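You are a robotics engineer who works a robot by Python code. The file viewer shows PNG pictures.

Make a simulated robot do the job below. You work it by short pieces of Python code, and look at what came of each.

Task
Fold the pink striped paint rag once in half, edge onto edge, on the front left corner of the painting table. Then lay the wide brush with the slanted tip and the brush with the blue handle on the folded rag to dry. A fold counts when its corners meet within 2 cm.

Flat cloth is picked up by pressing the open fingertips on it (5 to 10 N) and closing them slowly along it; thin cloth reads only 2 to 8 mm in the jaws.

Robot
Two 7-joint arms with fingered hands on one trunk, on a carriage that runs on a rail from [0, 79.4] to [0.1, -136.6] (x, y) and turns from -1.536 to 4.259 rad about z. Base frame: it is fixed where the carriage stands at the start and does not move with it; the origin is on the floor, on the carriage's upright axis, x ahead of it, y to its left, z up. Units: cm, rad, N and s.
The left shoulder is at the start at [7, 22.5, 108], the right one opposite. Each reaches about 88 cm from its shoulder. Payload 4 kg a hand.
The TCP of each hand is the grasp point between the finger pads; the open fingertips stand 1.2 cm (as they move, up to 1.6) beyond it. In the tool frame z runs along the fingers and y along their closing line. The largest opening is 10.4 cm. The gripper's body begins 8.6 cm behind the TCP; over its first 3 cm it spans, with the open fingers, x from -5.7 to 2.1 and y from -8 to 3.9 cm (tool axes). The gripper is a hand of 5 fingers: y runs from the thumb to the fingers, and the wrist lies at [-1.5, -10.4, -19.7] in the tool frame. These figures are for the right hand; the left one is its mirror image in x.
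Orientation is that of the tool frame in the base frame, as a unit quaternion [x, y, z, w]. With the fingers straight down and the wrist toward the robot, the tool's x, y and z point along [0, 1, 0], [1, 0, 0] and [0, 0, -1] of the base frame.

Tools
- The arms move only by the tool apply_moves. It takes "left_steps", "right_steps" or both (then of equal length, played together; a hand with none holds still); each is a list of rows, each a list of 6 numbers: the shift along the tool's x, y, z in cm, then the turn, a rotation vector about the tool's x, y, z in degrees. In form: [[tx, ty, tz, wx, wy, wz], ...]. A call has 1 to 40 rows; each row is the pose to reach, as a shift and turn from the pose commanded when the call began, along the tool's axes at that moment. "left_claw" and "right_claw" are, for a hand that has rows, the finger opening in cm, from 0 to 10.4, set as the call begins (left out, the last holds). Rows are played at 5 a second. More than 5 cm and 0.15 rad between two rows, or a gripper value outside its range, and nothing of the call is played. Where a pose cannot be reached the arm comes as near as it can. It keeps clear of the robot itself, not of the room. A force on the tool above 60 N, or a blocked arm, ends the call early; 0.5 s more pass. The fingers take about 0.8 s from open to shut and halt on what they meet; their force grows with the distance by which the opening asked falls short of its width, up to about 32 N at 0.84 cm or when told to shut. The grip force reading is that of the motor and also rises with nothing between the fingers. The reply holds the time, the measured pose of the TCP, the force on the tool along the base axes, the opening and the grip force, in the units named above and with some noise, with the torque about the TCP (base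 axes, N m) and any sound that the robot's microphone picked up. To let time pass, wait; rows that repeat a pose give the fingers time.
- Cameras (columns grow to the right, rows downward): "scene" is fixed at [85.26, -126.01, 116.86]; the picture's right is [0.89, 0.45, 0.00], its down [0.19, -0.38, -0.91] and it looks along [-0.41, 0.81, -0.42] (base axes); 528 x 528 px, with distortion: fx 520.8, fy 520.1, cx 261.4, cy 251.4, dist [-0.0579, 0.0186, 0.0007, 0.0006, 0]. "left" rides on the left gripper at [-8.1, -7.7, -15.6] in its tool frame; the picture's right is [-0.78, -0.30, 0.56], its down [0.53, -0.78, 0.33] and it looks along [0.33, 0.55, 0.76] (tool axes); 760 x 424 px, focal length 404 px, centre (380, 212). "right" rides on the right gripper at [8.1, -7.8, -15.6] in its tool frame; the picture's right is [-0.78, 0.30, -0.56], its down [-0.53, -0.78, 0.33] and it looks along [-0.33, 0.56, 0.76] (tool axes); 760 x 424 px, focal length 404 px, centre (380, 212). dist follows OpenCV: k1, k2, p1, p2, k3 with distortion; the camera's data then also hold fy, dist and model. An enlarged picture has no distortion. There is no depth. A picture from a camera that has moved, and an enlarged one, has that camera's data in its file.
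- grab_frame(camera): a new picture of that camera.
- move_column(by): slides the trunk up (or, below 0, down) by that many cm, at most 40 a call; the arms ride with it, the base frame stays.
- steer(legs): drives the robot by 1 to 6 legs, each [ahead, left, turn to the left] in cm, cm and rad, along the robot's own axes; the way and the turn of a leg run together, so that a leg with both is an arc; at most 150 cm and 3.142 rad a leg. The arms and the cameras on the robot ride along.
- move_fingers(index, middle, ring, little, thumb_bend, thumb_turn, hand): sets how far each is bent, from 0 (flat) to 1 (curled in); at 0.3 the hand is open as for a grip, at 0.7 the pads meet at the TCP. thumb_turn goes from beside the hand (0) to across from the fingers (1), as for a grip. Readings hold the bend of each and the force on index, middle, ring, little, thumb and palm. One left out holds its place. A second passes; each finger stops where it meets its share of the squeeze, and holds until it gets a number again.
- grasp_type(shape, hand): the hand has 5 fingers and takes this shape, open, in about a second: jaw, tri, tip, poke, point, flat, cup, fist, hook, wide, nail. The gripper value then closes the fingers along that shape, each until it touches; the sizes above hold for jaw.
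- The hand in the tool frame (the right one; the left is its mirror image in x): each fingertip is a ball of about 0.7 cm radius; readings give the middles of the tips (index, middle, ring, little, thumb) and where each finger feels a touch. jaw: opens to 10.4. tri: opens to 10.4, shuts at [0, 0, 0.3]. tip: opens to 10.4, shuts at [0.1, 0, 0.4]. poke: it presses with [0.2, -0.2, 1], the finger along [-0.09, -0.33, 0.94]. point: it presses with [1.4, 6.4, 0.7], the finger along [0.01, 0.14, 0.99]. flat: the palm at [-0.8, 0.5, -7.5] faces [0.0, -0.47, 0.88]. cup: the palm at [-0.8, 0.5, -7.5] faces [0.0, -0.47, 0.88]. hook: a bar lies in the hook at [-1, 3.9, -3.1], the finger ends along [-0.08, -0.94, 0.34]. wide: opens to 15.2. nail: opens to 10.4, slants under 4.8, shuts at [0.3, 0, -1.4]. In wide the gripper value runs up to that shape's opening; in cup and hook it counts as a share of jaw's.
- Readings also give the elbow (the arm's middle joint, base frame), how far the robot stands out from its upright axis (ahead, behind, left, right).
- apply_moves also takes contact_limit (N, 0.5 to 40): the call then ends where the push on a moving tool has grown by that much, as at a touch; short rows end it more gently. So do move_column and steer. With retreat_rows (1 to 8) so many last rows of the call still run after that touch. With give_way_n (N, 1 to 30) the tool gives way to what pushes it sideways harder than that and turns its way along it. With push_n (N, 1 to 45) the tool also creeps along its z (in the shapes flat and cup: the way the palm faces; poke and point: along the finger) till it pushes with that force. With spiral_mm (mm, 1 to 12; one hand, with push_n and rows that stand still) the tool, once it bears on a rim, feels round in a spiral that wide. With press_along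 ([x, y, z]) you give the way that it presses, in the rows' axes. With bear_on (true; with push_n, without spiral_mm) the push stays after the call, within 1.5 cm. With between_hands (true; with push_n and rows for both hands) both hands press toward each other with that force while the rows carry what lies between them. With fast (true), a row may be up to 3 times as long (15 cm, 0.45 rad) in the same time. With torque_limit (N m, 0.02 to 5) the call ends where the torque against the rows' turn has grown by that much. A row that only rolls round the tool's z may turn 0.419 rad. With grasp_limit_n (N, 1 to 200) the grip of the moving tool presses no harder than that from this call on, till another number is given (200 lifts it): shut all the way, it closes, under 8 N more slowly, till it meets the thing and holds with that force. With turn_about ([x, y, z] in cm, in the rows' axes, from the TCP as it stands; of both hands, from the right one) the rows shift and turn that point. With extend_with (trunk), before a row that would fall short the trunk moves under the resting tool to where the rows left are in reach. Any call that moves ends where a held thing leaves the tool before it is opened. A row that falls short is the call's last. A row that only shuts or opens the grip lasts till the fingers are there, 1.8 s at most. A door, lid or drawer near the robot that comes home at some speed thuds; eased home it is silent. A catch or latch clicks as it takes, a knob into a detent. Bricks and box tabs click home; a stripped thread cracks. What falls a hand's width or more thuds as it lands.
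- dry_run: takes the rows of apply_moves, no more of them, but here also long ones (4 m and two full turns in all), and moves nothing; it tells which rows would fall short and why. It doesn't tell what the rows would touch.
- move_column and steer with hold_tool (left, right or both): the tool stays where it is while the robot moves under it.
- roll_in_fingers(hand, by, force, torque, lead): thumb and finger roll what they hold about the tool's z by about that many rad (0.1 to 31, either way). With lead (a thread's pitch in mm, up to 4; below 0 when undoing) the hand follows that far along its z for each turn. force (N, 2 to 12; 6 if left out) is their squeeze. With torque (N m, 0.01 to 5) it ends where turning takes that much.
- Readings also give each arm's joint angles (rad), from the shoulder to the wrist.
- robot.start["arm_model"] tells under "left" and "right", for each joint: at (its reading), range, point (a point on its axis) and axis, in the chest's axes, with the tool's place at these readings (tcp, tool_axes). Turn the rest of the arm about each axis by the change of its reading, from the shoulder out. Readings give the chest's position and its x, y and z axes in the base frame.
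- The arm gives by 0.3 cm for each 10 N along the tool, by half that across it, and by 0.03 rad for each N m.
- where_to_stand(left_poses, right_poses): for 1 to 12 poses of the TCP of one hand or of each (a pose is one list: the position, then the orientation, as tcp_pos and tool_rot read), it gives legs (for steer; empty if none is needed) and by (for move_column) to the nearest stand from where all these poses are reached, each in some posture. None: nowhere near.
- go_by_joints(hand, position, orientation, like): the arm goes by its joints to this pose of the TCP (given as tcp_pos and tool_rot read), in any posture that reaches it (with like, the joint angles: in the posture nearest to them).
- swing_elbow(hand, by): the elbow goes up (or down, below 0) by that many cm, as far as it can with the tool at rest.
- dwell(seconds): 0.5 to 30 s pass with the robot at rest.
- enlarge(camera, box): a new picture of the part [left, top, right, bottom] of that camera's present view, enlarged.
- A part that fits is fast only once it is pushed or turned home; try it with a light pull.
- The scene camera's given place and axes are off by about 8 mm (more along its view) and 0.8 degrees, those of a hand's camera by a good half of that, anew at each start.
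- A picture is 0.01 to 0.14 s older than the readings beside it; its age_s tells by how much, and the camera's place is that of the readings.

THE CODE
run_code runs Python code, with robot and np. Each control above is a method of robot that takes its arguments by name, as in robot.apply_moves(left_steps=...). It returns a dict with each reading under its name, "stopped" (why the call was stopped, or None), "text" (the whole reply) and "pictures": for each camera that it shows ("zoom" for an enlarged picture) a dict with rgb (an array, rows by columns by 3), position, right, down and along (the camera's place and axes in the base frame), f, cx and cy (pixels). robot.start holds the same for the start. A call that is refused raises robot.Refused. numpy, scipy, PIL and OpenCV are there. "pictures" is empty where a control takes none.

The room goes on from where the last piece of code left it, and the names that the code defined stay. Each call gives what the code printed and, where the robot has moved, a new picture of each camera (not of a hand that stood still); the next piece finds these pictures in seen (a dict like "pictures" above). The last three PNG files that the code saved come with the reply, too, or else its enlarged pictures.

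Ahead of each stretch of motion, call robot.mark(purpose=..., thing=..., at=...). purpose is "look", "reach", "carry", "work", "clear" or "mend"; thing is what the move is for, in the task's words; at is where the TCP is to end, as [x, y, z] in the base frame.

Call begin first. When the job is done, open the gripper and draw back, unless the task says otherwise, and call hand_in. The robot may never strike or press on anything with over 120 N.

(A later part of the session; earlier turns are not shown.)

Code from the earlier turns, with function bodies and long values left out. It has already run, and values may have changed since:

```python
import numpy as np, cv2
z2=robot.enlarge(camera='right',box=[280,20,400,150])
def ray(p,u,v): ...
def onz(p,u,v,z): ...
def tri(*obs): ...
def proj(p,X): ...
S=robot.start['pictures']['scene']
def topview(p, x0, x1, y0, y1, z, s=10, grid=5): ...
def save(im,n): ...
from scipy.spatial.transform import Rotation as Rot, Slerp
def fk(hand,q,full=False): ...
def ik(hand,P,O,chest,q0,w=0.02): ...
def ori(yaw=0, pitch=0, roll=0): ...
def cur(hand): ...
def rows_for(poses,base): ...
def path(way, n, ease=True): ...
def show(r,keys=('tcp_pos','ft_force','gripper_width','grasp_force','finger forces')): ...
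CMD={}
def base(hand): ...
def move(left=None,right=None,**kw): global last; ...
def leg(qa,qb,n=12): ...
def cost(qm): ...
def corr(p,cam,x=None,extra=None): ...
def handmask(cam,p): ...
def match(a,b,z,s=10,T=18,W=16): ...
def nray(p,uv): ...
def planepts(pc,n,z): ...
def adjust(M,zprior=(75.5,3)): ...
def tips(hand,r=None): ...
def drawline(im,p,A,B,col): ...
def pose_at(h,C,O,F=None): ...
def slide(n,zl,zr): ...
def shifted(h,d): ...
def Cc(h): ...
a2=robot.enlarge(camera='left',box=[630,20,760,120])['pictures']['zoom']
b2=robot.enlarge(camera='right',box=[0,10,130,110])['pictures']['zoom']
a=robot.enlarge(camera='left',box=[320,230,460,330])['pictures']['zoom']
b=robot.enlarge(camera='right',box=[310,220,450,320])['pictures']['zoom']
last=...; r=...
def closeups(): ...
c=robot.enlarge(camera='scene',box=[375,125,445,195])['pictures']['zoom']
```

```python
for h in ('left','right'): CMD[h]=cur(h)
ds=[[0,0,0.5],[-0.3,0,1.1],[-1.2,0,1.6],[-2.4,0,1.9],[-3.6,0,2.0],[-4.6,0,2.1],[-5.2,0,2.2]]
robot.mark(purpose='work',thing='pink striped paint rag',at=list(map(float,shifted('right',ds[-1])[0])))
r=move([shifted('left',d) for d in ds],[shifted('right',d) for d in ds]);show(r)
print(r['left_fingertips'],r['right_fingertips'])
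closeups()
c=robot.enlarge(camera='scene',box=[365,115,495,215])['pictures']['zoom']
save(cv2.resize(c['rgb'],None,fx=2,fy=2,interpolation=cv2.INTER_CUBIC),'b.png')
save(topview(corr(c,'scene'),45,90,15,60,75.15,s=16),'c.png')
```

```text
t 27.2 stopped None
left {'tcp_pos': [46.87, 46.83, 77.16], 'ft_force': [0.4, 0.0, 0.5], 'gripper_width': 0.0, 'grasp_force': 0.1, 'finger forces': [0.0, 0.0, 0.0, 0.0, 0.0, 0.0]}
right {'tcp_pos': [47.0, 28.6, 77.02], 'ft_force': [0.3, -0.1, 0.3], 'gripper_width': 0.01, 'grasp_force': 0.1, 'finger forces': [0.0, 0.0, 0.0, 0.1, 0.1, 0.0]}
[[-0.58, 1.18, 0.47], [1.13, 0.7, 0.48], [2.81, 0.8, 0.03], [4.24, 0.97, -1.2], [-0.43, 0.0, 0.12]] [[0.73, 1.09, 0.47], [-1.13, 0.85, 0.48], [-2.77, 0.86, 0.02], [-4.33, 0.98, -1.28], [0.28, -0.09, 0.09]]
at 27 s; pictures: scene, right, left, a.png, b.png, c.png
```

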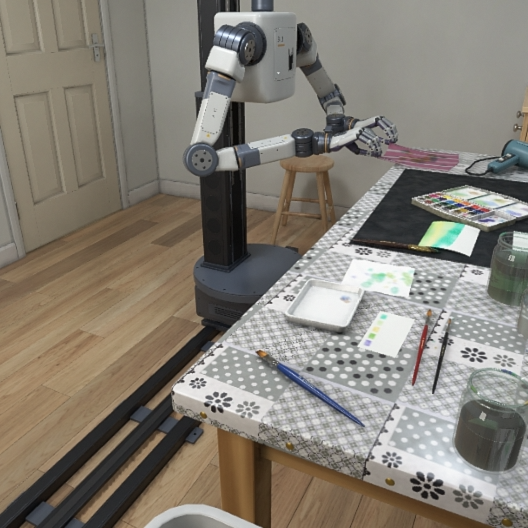

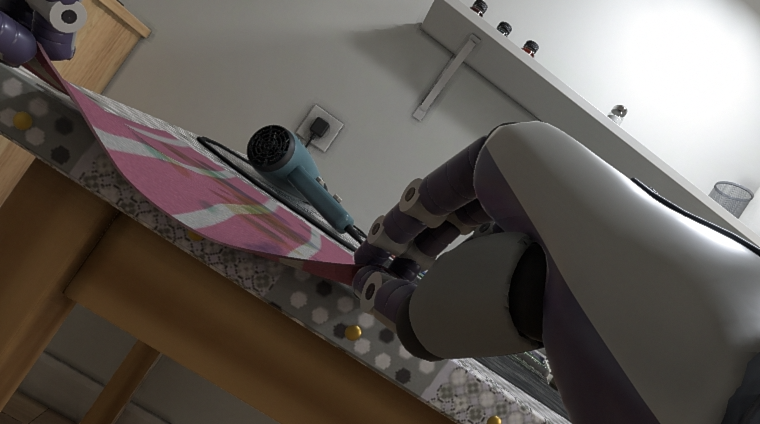

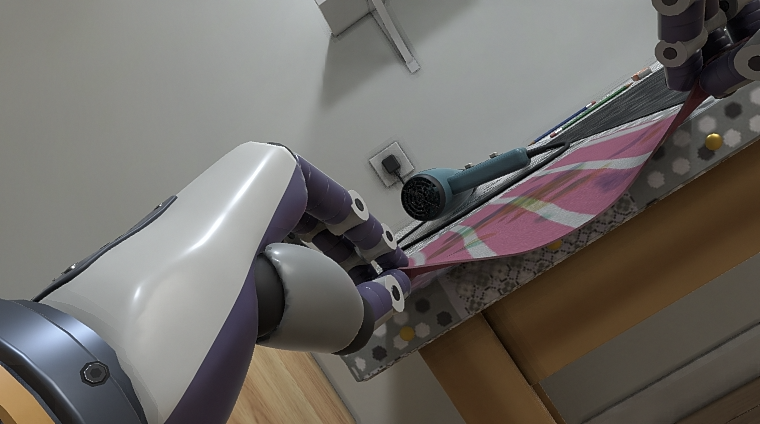

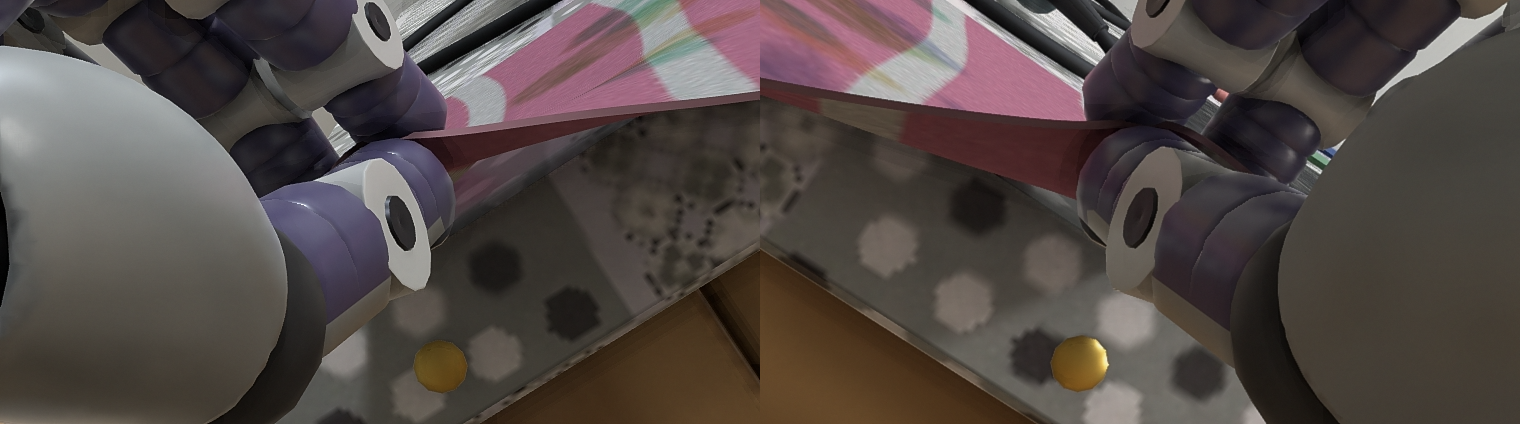

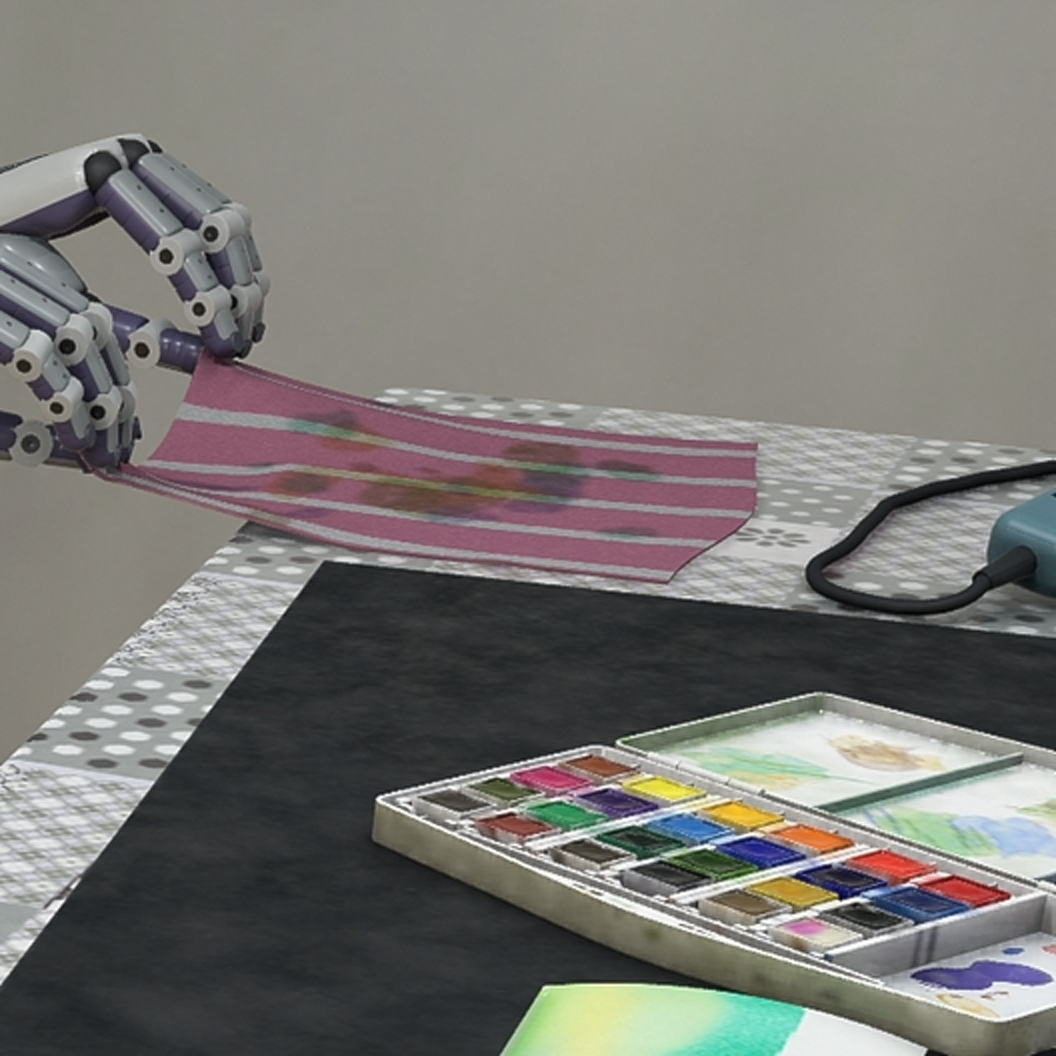

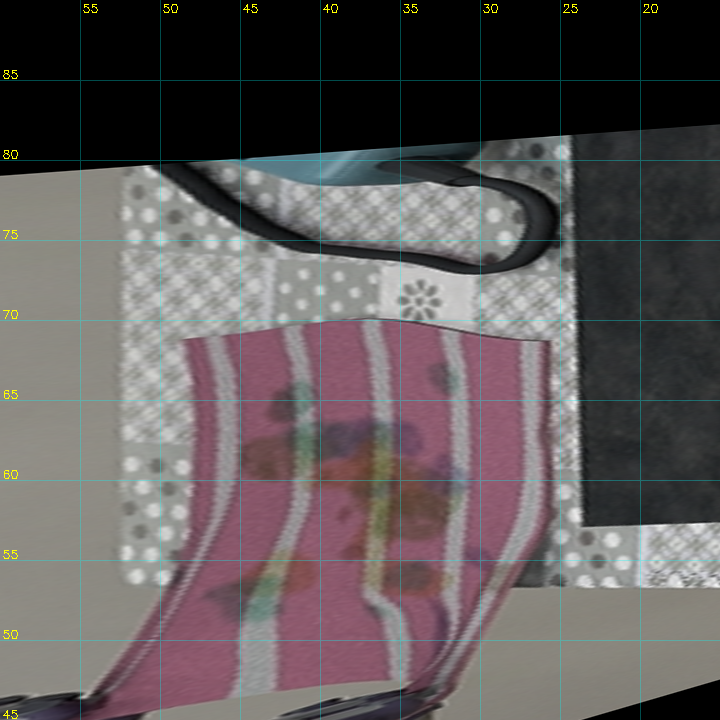

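```python
PIN={h:(np.array(last[h+'_fingertips'][0])+np.array(last[h+'_fingertips'][4]))/2 for h in ('left','right')}
def pinch(h):
    P,O=cur(h);return P+O.apply(PIN[h])
print(pinch('left'),pinch('right'))
for h in ('left','right'): CMD[h]=(cur(h)[0],CMD[h][1])
O55={h:CMD[h][1] for h in CMD}
def fpose(h,x,y,z,p): return pose_at(h,[x,y,z],Rot.from_euler('y',55-p,degrees=True)*O55[h],PIN[h])
arc=[(49.6,81.0,44),(53.2,83.5,28),(57.5,84.3,10),(61.5,82.8,-6),(64.3,80.5,-17),(65.8,78.7,-23)]
W={}
for h,y1 in (('left',46.1),('right',28.3)):
    y0=pinch(h)[1]
    way=[base(h)]+[fpose(h,x,y0+(y1-y0)*min(1,(i+1)/4),z,p) for i,(x,z,p) in enumerate(arc)]
    W[h]=path(way,24)
fin={'left':fpose('left',67.2,46.1,77.1,-27),'right':fpose('right',67.2,28.3,77.1,-27)}
print(robot.dry_run(left_steps=rows_for(W['left']+[fin['left']],base('left')),right_steps=rows_for(W['right']+[fin['right']],base('right')))['text'])
chest=np.array(last['chest position'])
for h in W:
    q=np.array(last[h+'_joint angles'])
    for P,O in (W[h]+[fin[h]])[::4]:
        q,e,el=ik(h,P,O,chest,q);print(h,q,round(e,2),el)
```

```text
[47.32 46.21 77.47] [47.39 29.21 77.27]
every row is in reach
left fingertips at the last pose, as now bent (base frame): [[67.7, 45.8, 76.5], [67.4, 47.5, 76.4], [67.7, 49.2, 76.3], [68.4, 50.9, 77.0], [66.8, 46.2, 77.3]]
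right fingertips at the last pose, as now bent (base frame): [[67.6, 28.5, 76.6], [67.4, 26.7, 76.4], [67.7, 25.0, 76.4], [68.5, 23.3, 77.2], [66.7, 27.9, 77.4]]
left [ 0.26  0.84 -1.16  2.21 -1.07 -0.98  1.67] 0.0 [13.79 82.66 84.99]
left [ 0.46  0.87 -1.14  2.31 -0.57 -1.05  1.44] 0.0 [17.97 83.26 87.39]
left [ 0.72  0.84 -1.08  2.28  0.03 -1.15  1.25] 0.0 [23.3  82.72 90.54]
left [ 0.92  0.76 -1.02  2.08  0.53 -1.24  1.07] 0.0 [28.06 80.63 93.07]
left [ 1.03  0.62 -0.99  1.75  0.85 -1.33  0.88] 0.0 [31.95 77.05 94.29]
left [ 1.1   0.48 -0.99  1.39  1.02 -1.4   0.7 ] 0.0 [34.99 72.72 95.05]
left [ 1.17  0.3  -0.99  0.95  1.11 -1.42  0.49] 0.0 [37.68 67.   96.2 ]
right [-0.17  0.44 -0.64  2.17 -1.06 -0.58  1.24] 0.0 [ 3.14  0.25 76.9 ]
right [ 0.09  0.53 -0.72  2.29 -0.51 -0.9   0.96] 0.0 [11.   -2.36 78.2 ]
right [ 0.37  0.5  -0.68  2.26 -0.03 -1.22  0.81] 0.0 [19.21 -1.63 80.14]
right [ 0.6   0.42 -0.61  2.06  0.34 -1.45  0.71] 0.0 [26.07  0.89 82.9 ]
right [ 0.77  0.32 -0.57  1.74  0.55 -1.58  0.62] 0.0 [30.79  3.88 85.78]
right [ 0.9   0.23 -0.56  1.38  0.65 -1.62  0.52] 0.0 [34.08  6.97 88.61]
right [ 1.04  0.12 -0.57  0.93  0.7  -1.58  0.39] 0.0 [36.96 10.69 92.31]
at 27 s; pictures: scene
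```

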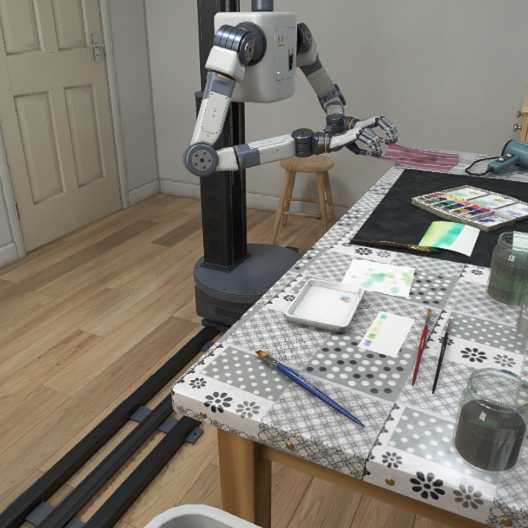

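```python
for h,y1 in (('left',46.05),('right',28.65)):
    y0=pinch(h)[1]
    way=[base(h)]+[fpose(h,x,y0+(y1-y0)*min(1,(i+1)/4),z,p) for i,(x,z,p) in enumerate(arc)]
    W[h]=path(way,24)
robot.mark(purpose='work',thing='pink striped paint rag',at=list(map(float,W['right'][-1][0])))
r=move(W['left'],W['right']);show(r);print(pinch('left'),pinch('right'))
L6=seen['left'] if 0 else r['pictures']['left'];R6=r['pictures']['right']
c=robot.enlarge(camera='scene',box=[395,115,485,205])['pictures']['zoom']
save(cv2.resize(c['rgb'],None,fx=2,fy=2,interpolation=cv2.INTER_CUBIC),'b.png')
save(np.hstack([topview(corr(L6,'left'),50,80,20,56,75.2,s=20),topview(corr(R6,'right'),50,80,20,56,75.2,s=20)]),'c.png')
```

```text
t 32.4 stopped None
left {'tcp_pos': [65.44, 46.51, 79.09], 'ft_force': [0.5, -0.6, 0.3], 'gripper_width': 0.0, 'grasp_force': 0.1, 'finger forces': [0.0, 0.0, 0.1, 0.0, 0.0, 0.0]}
right {'tcp_pos': [65.39, 28.11, 78.83], 'ft_force': [-0.3, 0.2, -0.2], 'gripper_width': 0.01, 'grasp_force': 0.0, 'finger forces': [0.1, 0.0, 0.0, 0.0, 0.0, 0.0]}
[65.85 45.89 78.71] [65.71 28.72 78.5 ]
Traceback (most recent call last):
  File "code32", line 8, in <module>
    L6=seen['left'] if 0 else r['pictures']['left'];R6=r['pictures']['right']
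                              ~~~~~~~~~~~~~^^^^^^^^
KeyError: 'left'
at 32 s; pictures: scene, right, left
```

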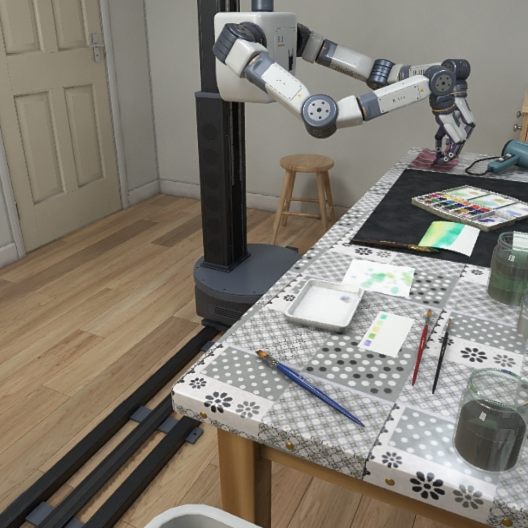

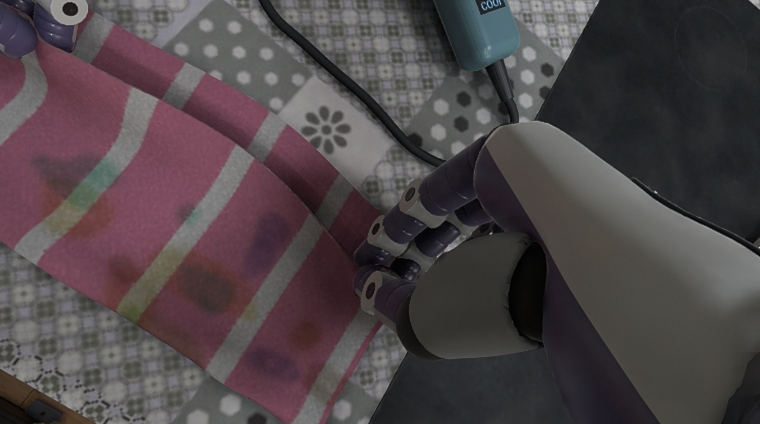

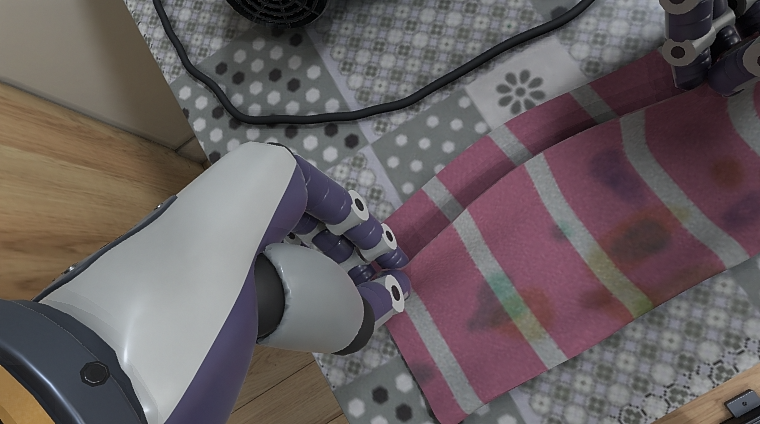

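```python
L6=seen['left'];R6=seen['right']
c=robot.enlarge(camera='scene',box=[395,115,485,205])['pictures']['zoom']
save(cv2.resize(c['rgb'],None,fx=2,fy=2,interpolation=cv2.INTER_CUBIC),'b.png')
save(np.hstack([topview(corr(L6,'left'),50,80,20,56,75.2,s=20),topview(corr(R6,'right'),50,80,20,56,75.2,s=20)]),'c.png')
L6c=corr(L6,'left');R6c=corr(R6,'right')
print('bottom',[tri((L6c,a,b),(R6c,c_,d))[0] for a,b,c_,d in ((435,178,188,64),(503,125,275,113),(585,84,341,174))])
print('top',[tri((L6c,a,b),(R6c,c_,d))[0] for a,b,c_,d in ((466,209,138,89),(541,153,241,146),(643,111,312,213))])
```

```text
bottom [array([69.  , 41.28, 77.04]), array([69.46, 36.7 , 76.84]), array([68.79, 32.25, 76.99])]
top [array([66.34, 41.02, 79.37]), array([66.82, 36.56, 78.63]), array([65.89, 32.28, 79.45])]
at 33 s; pictures: b.png, c.png
```

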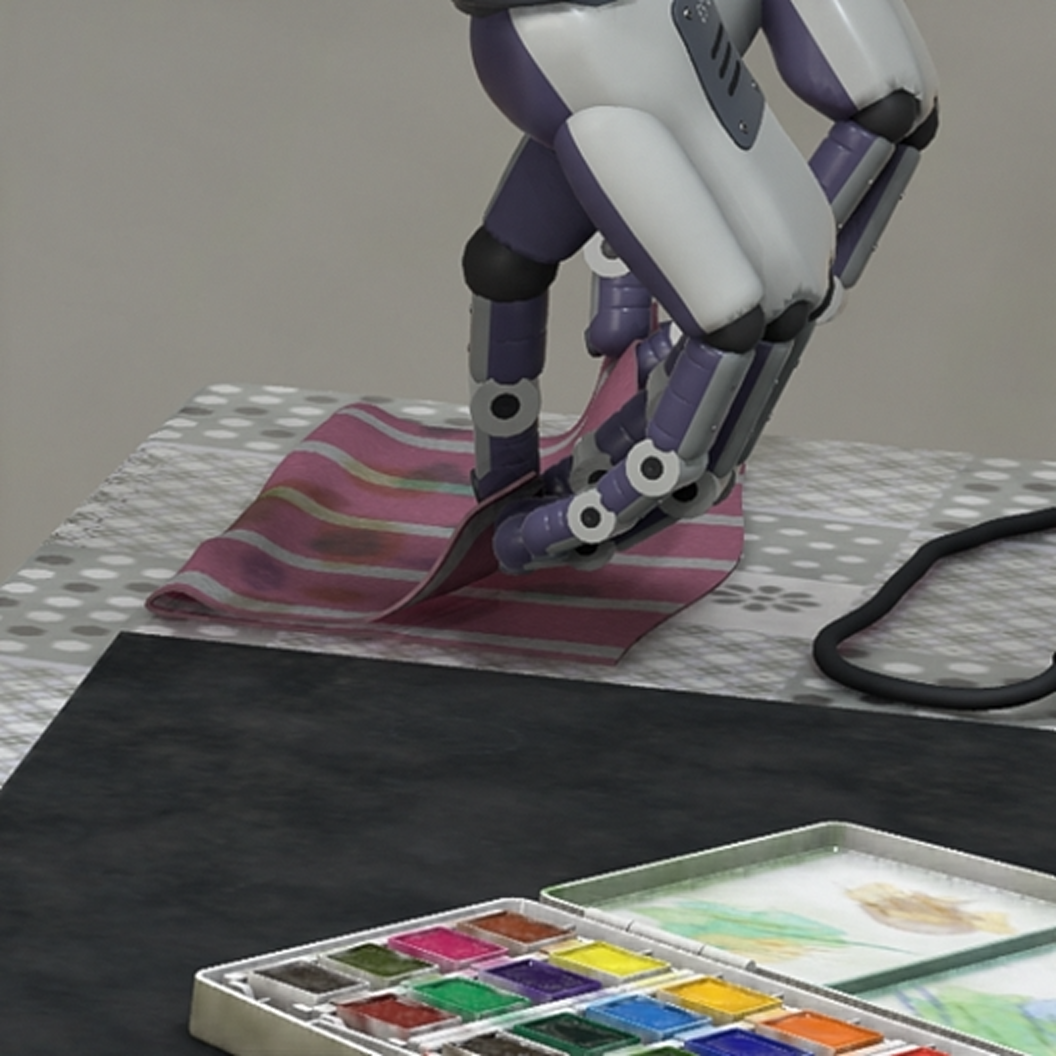

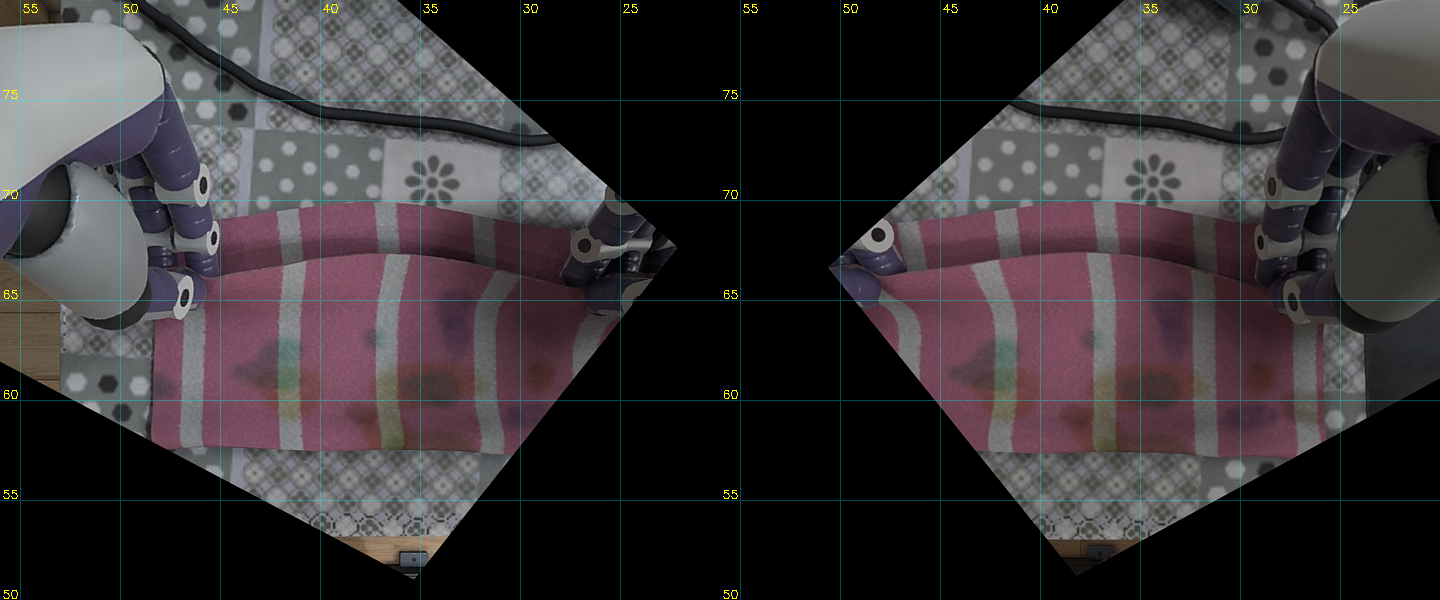

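```python
yl,yr=46.15,28.6
wl=path([base('left'),fpose('left',66.9,yl,77.15,-26)],5);wr=path([base('right'),fpose('right',67.0,yr,77.3,-26)],5)
robot.mark(purpose='work',thing='pink striped paint rag',at=list(map(float,wr[-1][0])))
r=move(wl,wr);show(r);print(pinch('left'),pinch('right'));print(tips('left'),tips('right'))
c=robot.enlarge(camera='scene',box=[395,115,485,205])['pictures']['zoom']
save(cv2.resize(c['rgb'],None,fx=2,fy=2,interpolation=cv2.INTER_CUBIC),'b.png')
```

```text
t 33.9 stopped None
left {'tcp_pos': [66.65, 46.46, 77.5], 'ft_force': [0.5, 0.6, -1.0], 'gripper_width': 0.0, 'grasp_force': 0.1, 'finger forces': [0.0, 0.0, 0.0, 0.0, 0.1, 0.0]}
right {'tcp_pos': [66.63, 27.96, 77.48], 'ft_force': [0.3, 0.0, -0.1], 'gripper_width': 0.01, 'grasp_force': 0.1, 'finger forces': [0.1, 0.0, 0.1, 0.1, 0.0, 0.0]}
[67.03 45.84 77.1 ] [66.93 28.57 77.13]
[[67.48 45.66 76.72]
 [67.1  47.38 76.53]
 [67.45 49.09 76.51]
 [68.19 50.69 77.21]
 [66.58 46.02 77.49]] [[67.37 28.9  76.77]
 [67.23 27.06 76.45]
 [67.51 25.38 76.49]
 [68.25 23.64 77.24]
 [66.47 28.22 77.59]]
at 34 s; pictures: scene, right, left, b.png
```

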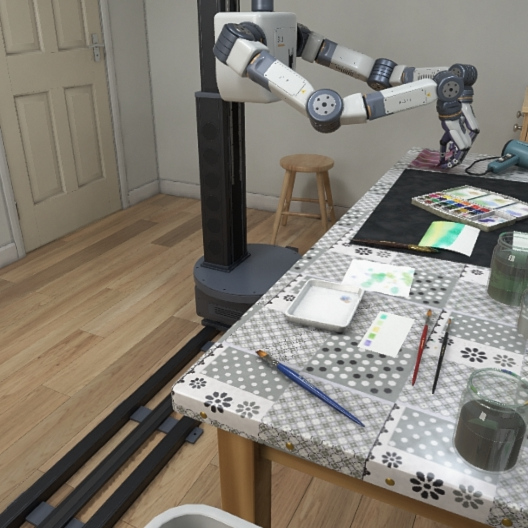

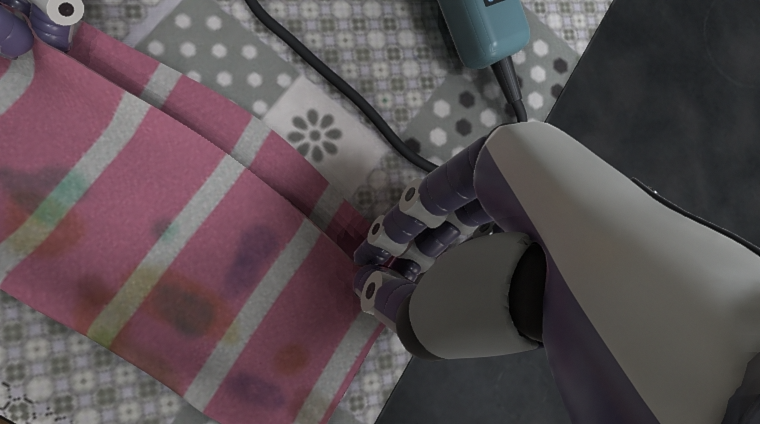

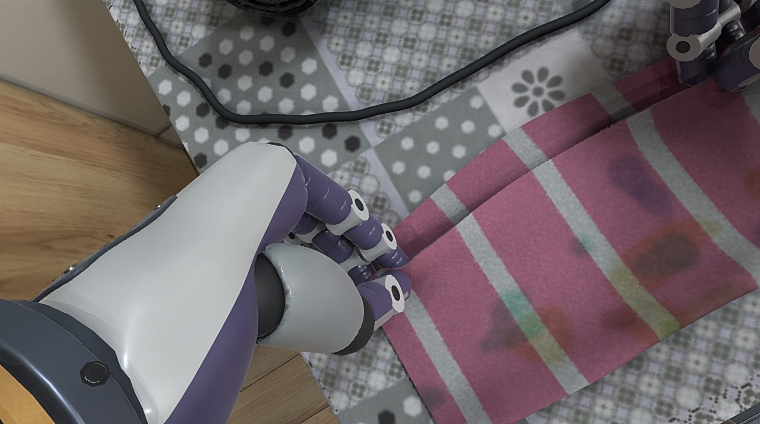

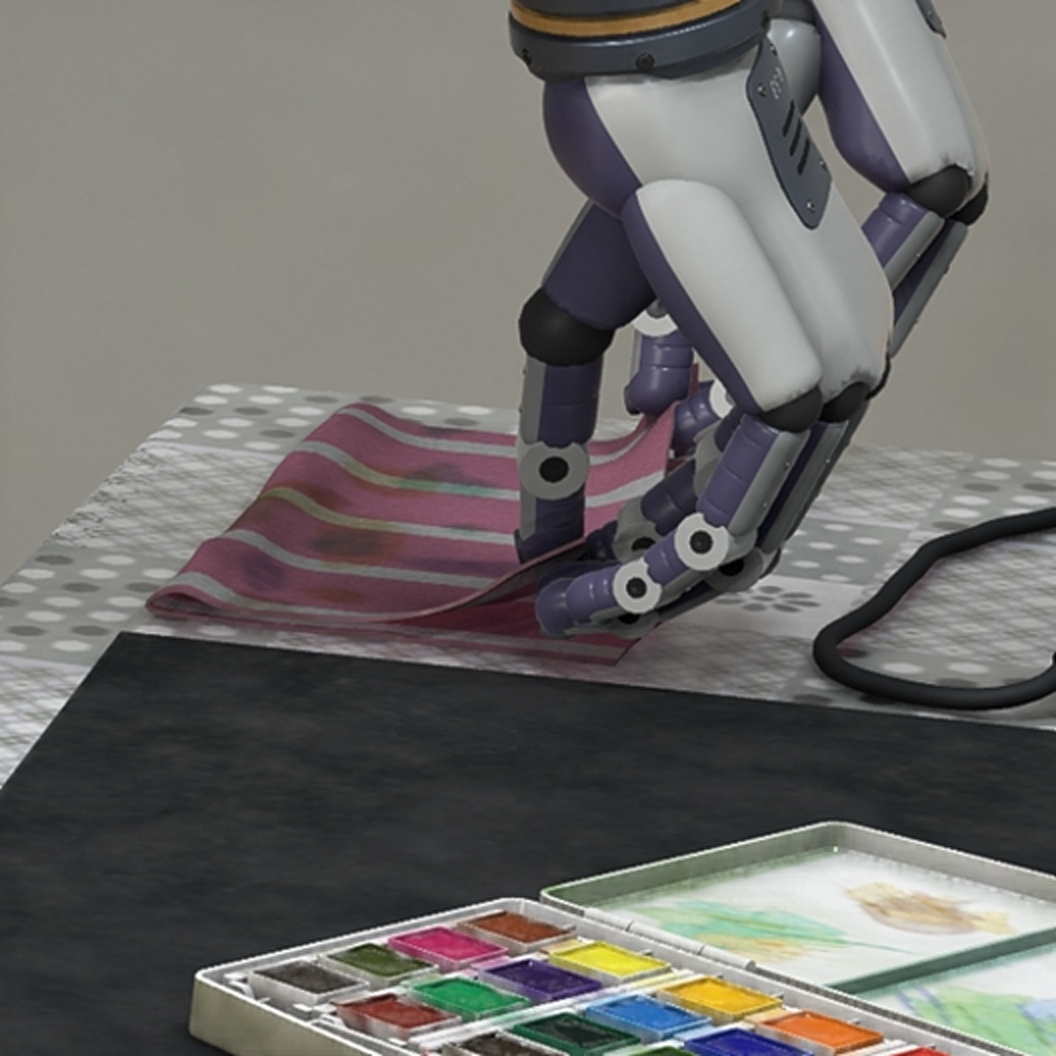

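```python
Sc=corr(S,'scene')
zb=robot.enlarge(camera='scene',box=[245,325,375,455])['pictures']['zoom']
zw=robot.enlarge(camera='scene',box=[345,200,445,300])['pictures']['zoom']
zrb=z2['pictures']['zoom']
a=topview(corr(zb,'scene'),53,83,-90,-66,75.5,s=26,grid=2)
b=topview(corr(zrb,'right'),53,83,-42,-24,75.7,s=26,grid=2)
c=topview(corr(zw,'scene'),53,83,-42,-24,75.7,s=26,grid=2)
save(np.hstack([b,c,a]),'a.png')
```

```text
at 34 s; pictures: a.png
```

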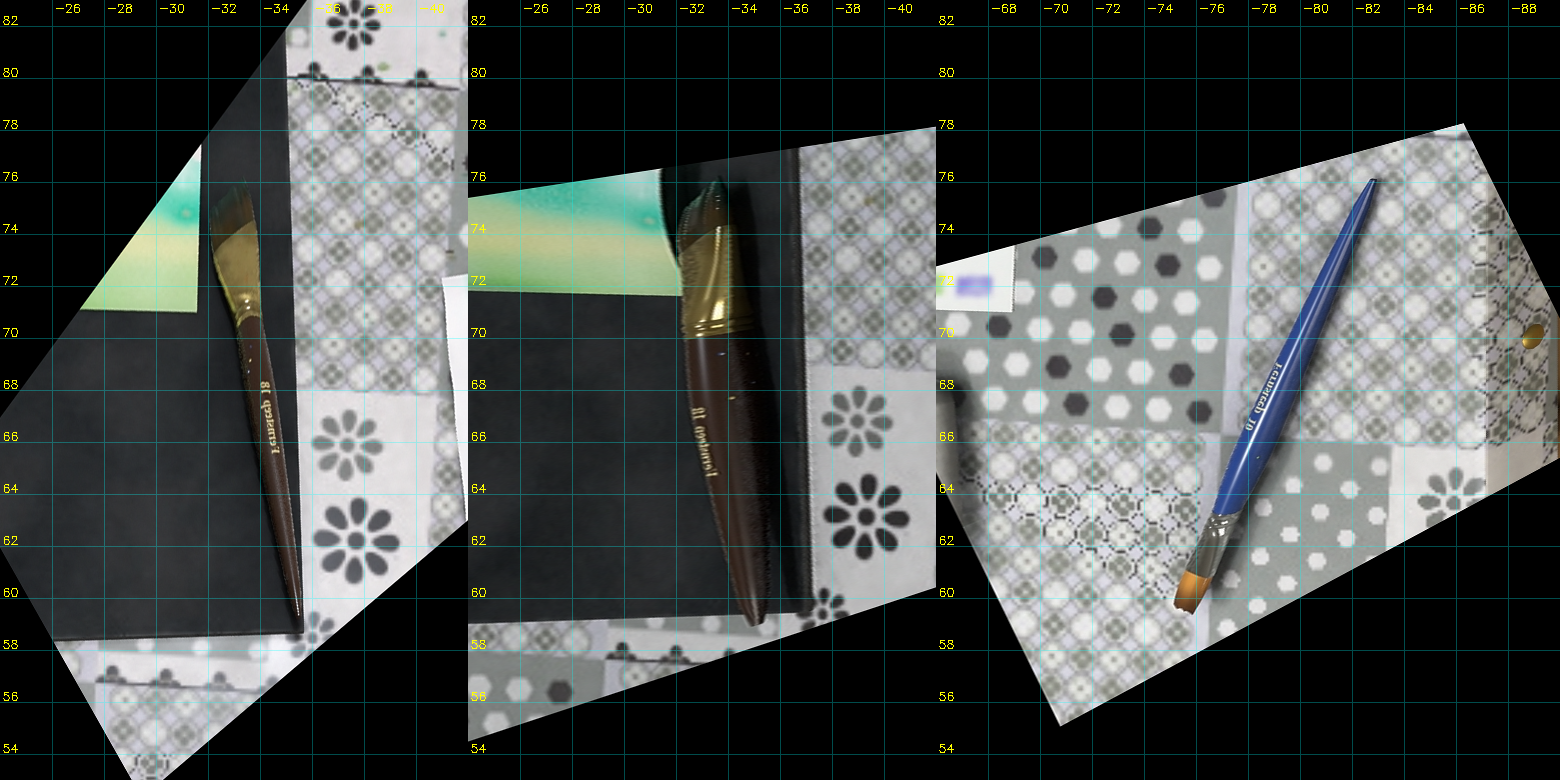

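```python
TL=(np.array([66.5,58.0,85.5]),ori(-82));TR=(np.array([65.0,13.6,85.5]),ori(66))
def out_way(h,T):
    P,O=base(h);sg=1 if h=='left' else -1
    a=[(P+[0.8,0,0.1],O),(P+[1.7,0,0.35],O),(P+[2.5,0,1.0],O)]
    Om=Slerp([0,1],Rot.concatenate([O,T[1]]))(0.2)
    return a+path([a[-1],(P+[2.2,sg*2.0,5.0],Om),T],14)
wl=out_way('left',TL);wr=out_way('right',TR)
d=robot.dry_run(left_steps=rows_for(wl,base('left')),right_steps=rows_for(wr,base('right')));print(d['text'])
if d['text'].startswith('every row'):
    robot.mark(purpose='clear',thing='pink striped paint rag',at=list(map(float,TR[0])))
    for h in ('right','left'):
        r=robot.move_fingers(thumb_bend=0.55,hand=h);last={**last,**r}
    r=move(wl,wr);show(r);print(r['left_joint angles'],r['right_joint angles'])
```

```text
every row is in reach
left fingertips at the last pose, as now bent (base frame): [[66.2, 56.6, 84.8], [67.8, 57.3, 84.9], [69.5, 57.5, 85.3], [71.0, 57.5, 86.5], [66.2, 57.8, 85.2]]
right fingertips at the last pose, as now bent (base frame): [[64.9, 14.8, 85.0], [66.4, 13.8, 85.0], [68.0, 13.1, 85.4], [69.4, 12.7, 86.7], [64.8, 13.6, 85.5]]
t 39.6 stopped None
left {'tcp_pos': [66.59, 57.89, 85.45], 'ft_force': [0.1, -0.5, -0.8], 'gripper_width': 2.07, 'grasp_force': 0.1, 'finger forces': [0.1, 0.1, 0.1, 0.0, 0.0, 0.0]}
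right {'tcp_pos': [65.08, 13.45, 85.29], 'ft_force': [0.3, 0.1, 0.0], 'gripper_width': 2.0, 'grasp_force': 0.1, 'finger forces': [0.1, 0.0, 0.1, 0.0, 0.0, 0.1]}
[1.206, 0.51, -0.798, 0.946, 1.55, -1.557, -1.124] [0.972, 0.482, -0.417, 1.223, 1.204, -1.611, -0.815]
at 40 s; pictures: scene, right, left
```

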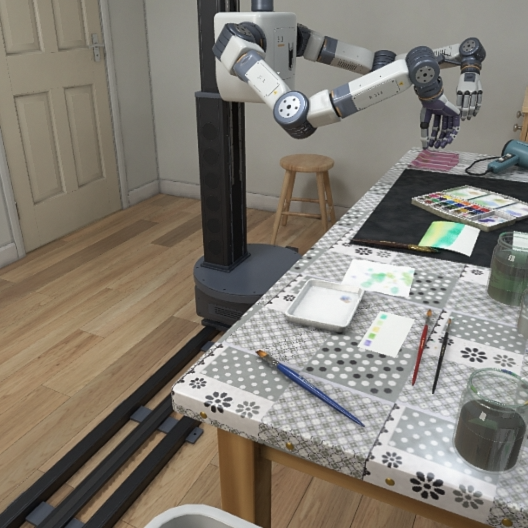

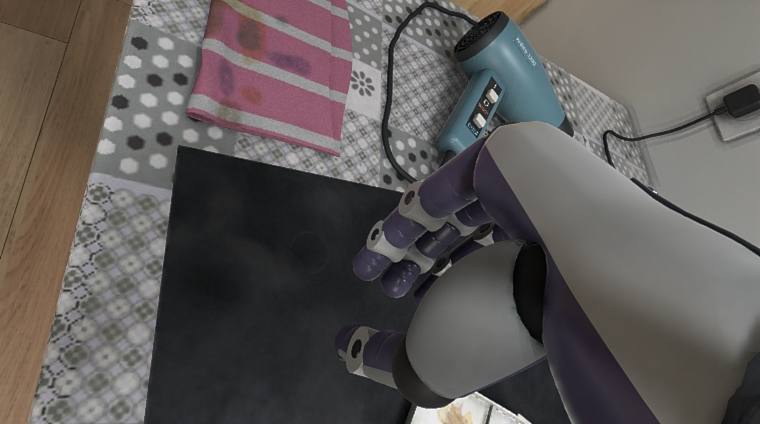

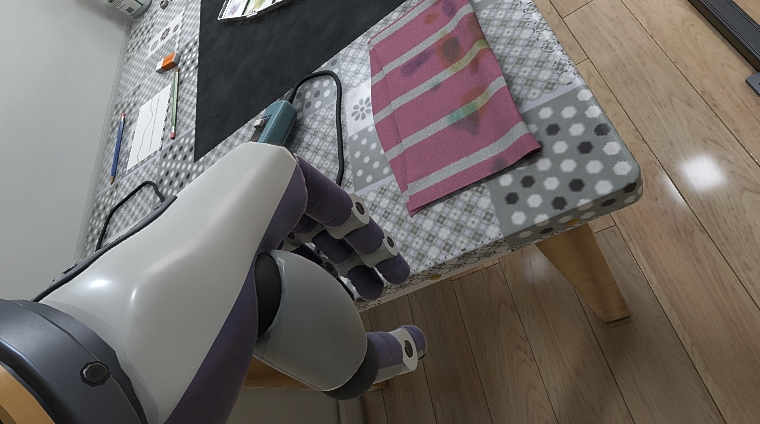

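```python
a=robot.enlarge(camera='left',box=[340,0,570,230])['pictures']['zoom']
b=robot.enlarge(camera='right',box=[170,0,400,170])['pictures']['zoom']
c=robot.enlarge(camera='scene',box=[400,125,480,205])['pictures']['zoom']
save(np.hstack([topview(corr(a,'left'),52,76,22,54,75.35,s=24,grid=2),topview(corr(b,'right'),52,76,22,54,75.35,s=24,grid=2)]),'a.png')
a2=robot.enlarge(camera='left',box=[370,160,470,230])['pictures']['zoom']
b2=robot.enlarge(camera='right',box=[280,105,380,175])['pictures']['zoom']
save(np.hstack([a2['rgb'],b2['rgb']]),'b.png');save(c['rgb'],'c.png')
```

```text
at 40 s; pictures: a.png, b.png, c.png
```

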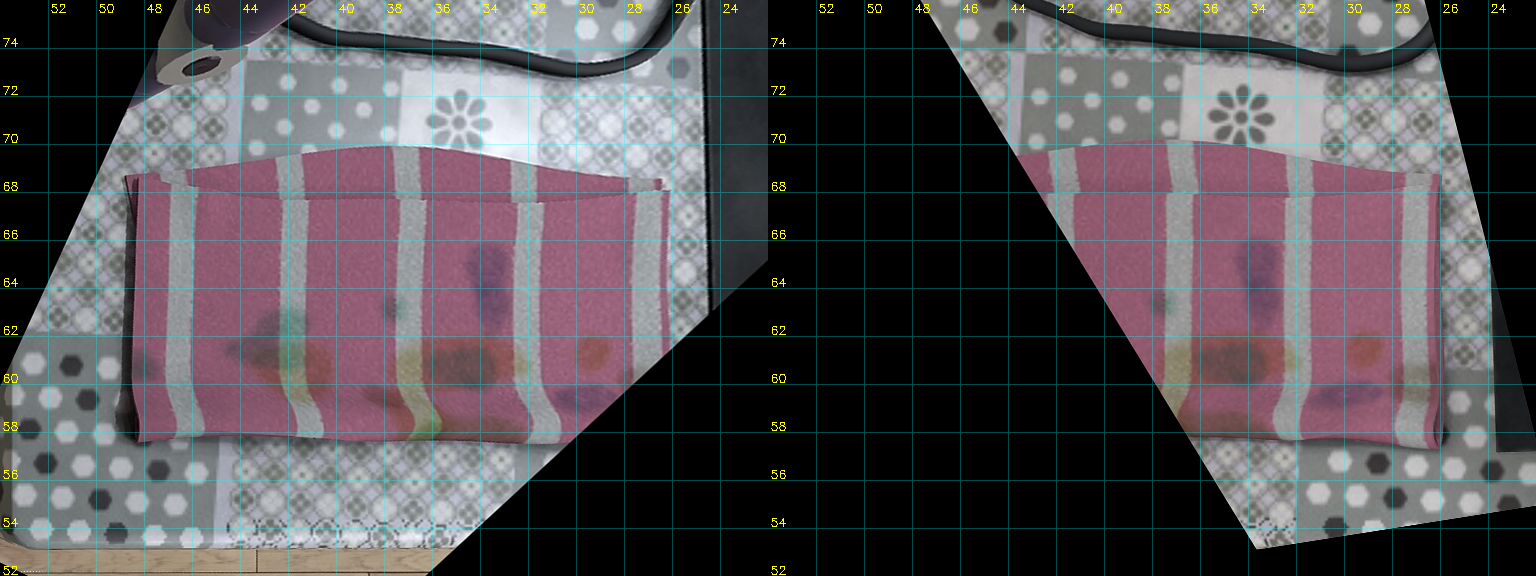

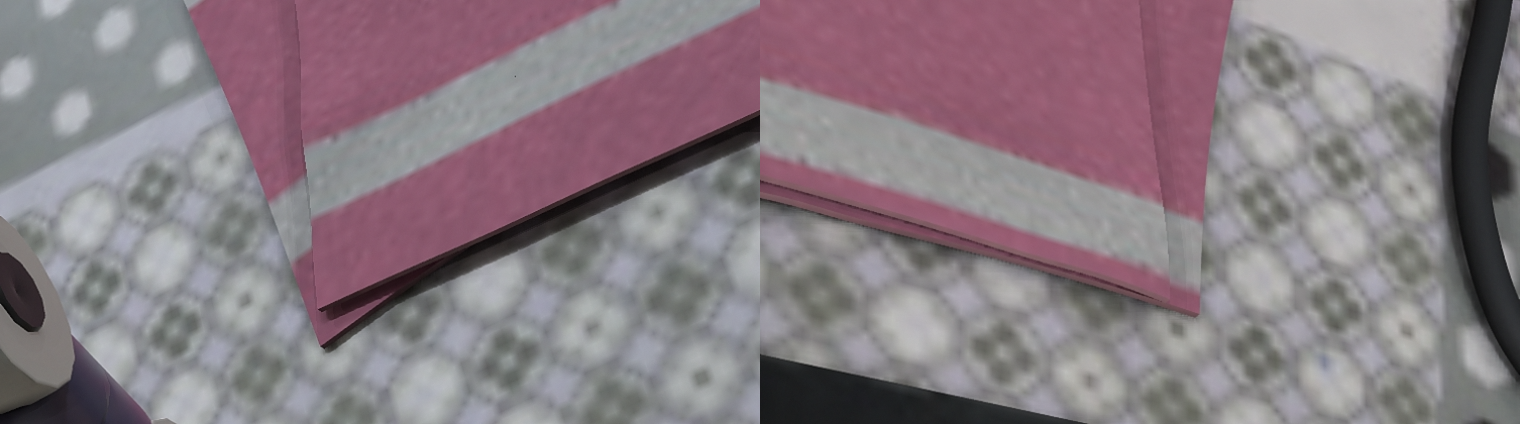

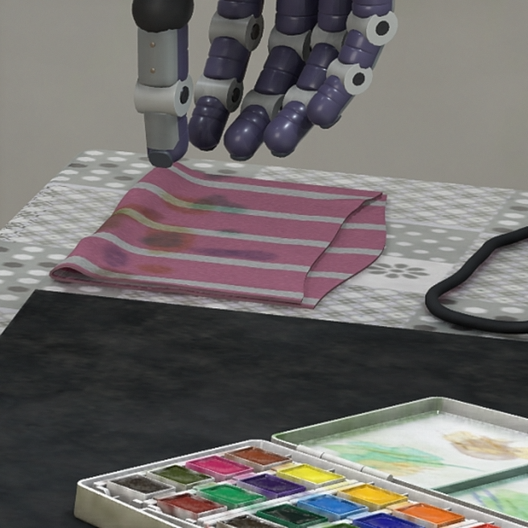

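```python
robot.mark(purpose='reach',thing='wide brush with the slanted tip',at=[66.5,-34.0,85.5])
r=robot.steer(legs=[[0,-92,0]]);last={**last,**r};CMD.clear();show(r);print(r['robot x, y, heading'])
for h in ('left','right'):
    r=robot.grasp_type(shape='tri',hand=h);last={**last,**r};print(h,r[h+'_fingertips'],r[h+'_bend'])
```

```text
t 44.8 stopped None
left {'tcp_pos': [66.63, -31.3, 85.39], 'ft_force': [1.0, 0.3, -0.3], 'gripper_width': 2.07, 'grasp_force': 0.0, 'finger forces': [0.0, 0.0, 0.1, 0.1, 0.0, 0.0]}
right {'tcp_pos': [65.26, -75.83, 85.26], 'ft_force': [-0.5, 0.0, 0.0], 'gripper_width': 2.0, 'grasp_force': 0.1, 'finger forces': [0.0, 0.0, 0.0, 0.1, 0.0, 0.0]}
[0.12, -53.68, 0.01]
left [[-0.96, 5.51, 0.41], [0.9, 5.72, 0.49], [2.49, -0.81, -5.08], [3.57, -0.96, -5.69], [0.01, -5.9, 0.22]] [0.32, 0.32, 0.93, 0.93, 0.3, 0.98]
right [[0.86, 5.76, 0.28], [-0.9, 5.69, 0.52], [-2.57, -0.73, -5.25], [-3.68, -0.87, -5.83], [0.01, -5.91, 0.17]] [0.32, 0.32, 0.93, 0.94, 0.3, 0.97]
at 47 s; pictures: scene, right, left
```

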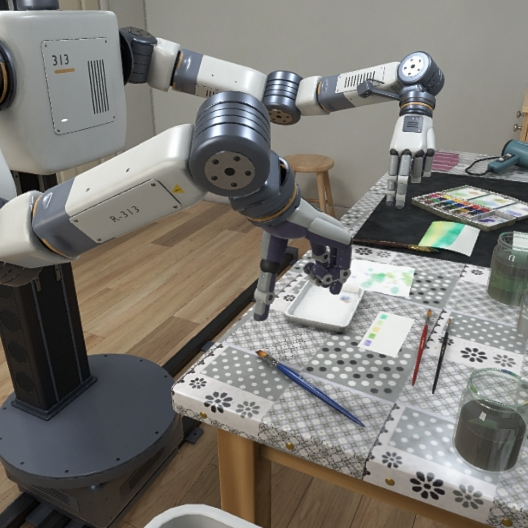

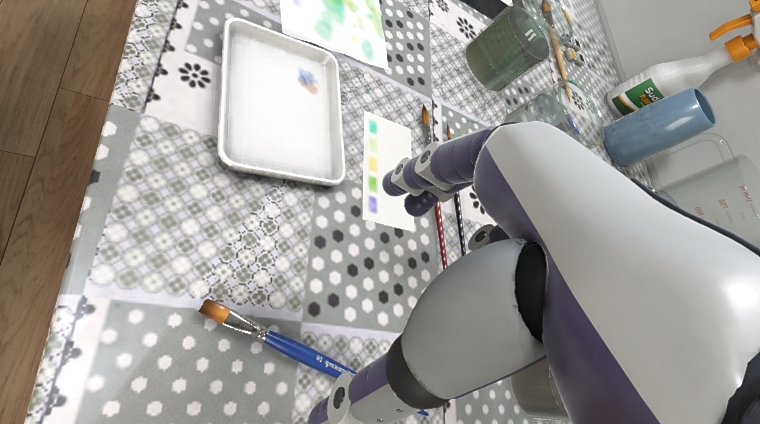

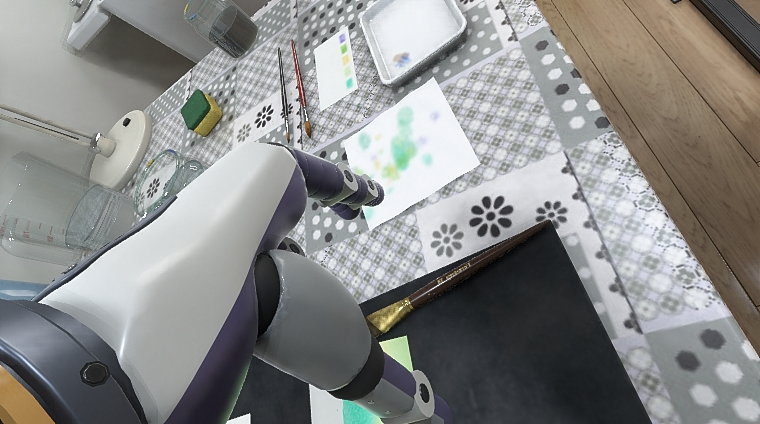

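```python
L7=seen['left'];R7=seen['right']
a=robot.enlarge(camera='left',box=[350,205,570,350])['pictures']['zoom']
b=robot.enlarge(camera='right',box=[185,285,445,424])['pictures']['zoom']
save(np.vstack([a['rgb'],b['rgb']]),'b.png')
ta=topview(corr(a,'left'),55,79,-42,-26,75.75,s=34,grid=2)
tb=topview(corr(b,'right'),55,79,-88,-70,75.5,s=34,grid=2)
save(np.hstack([ta,tb]),'a.png')
print(cur('left')[0],cur('right')[0])
```

```text
[ 66.6  -31.32  85.41] [ 65.24 -75.86  85.28]
at 47 s; pictures: b.png, a.png
```

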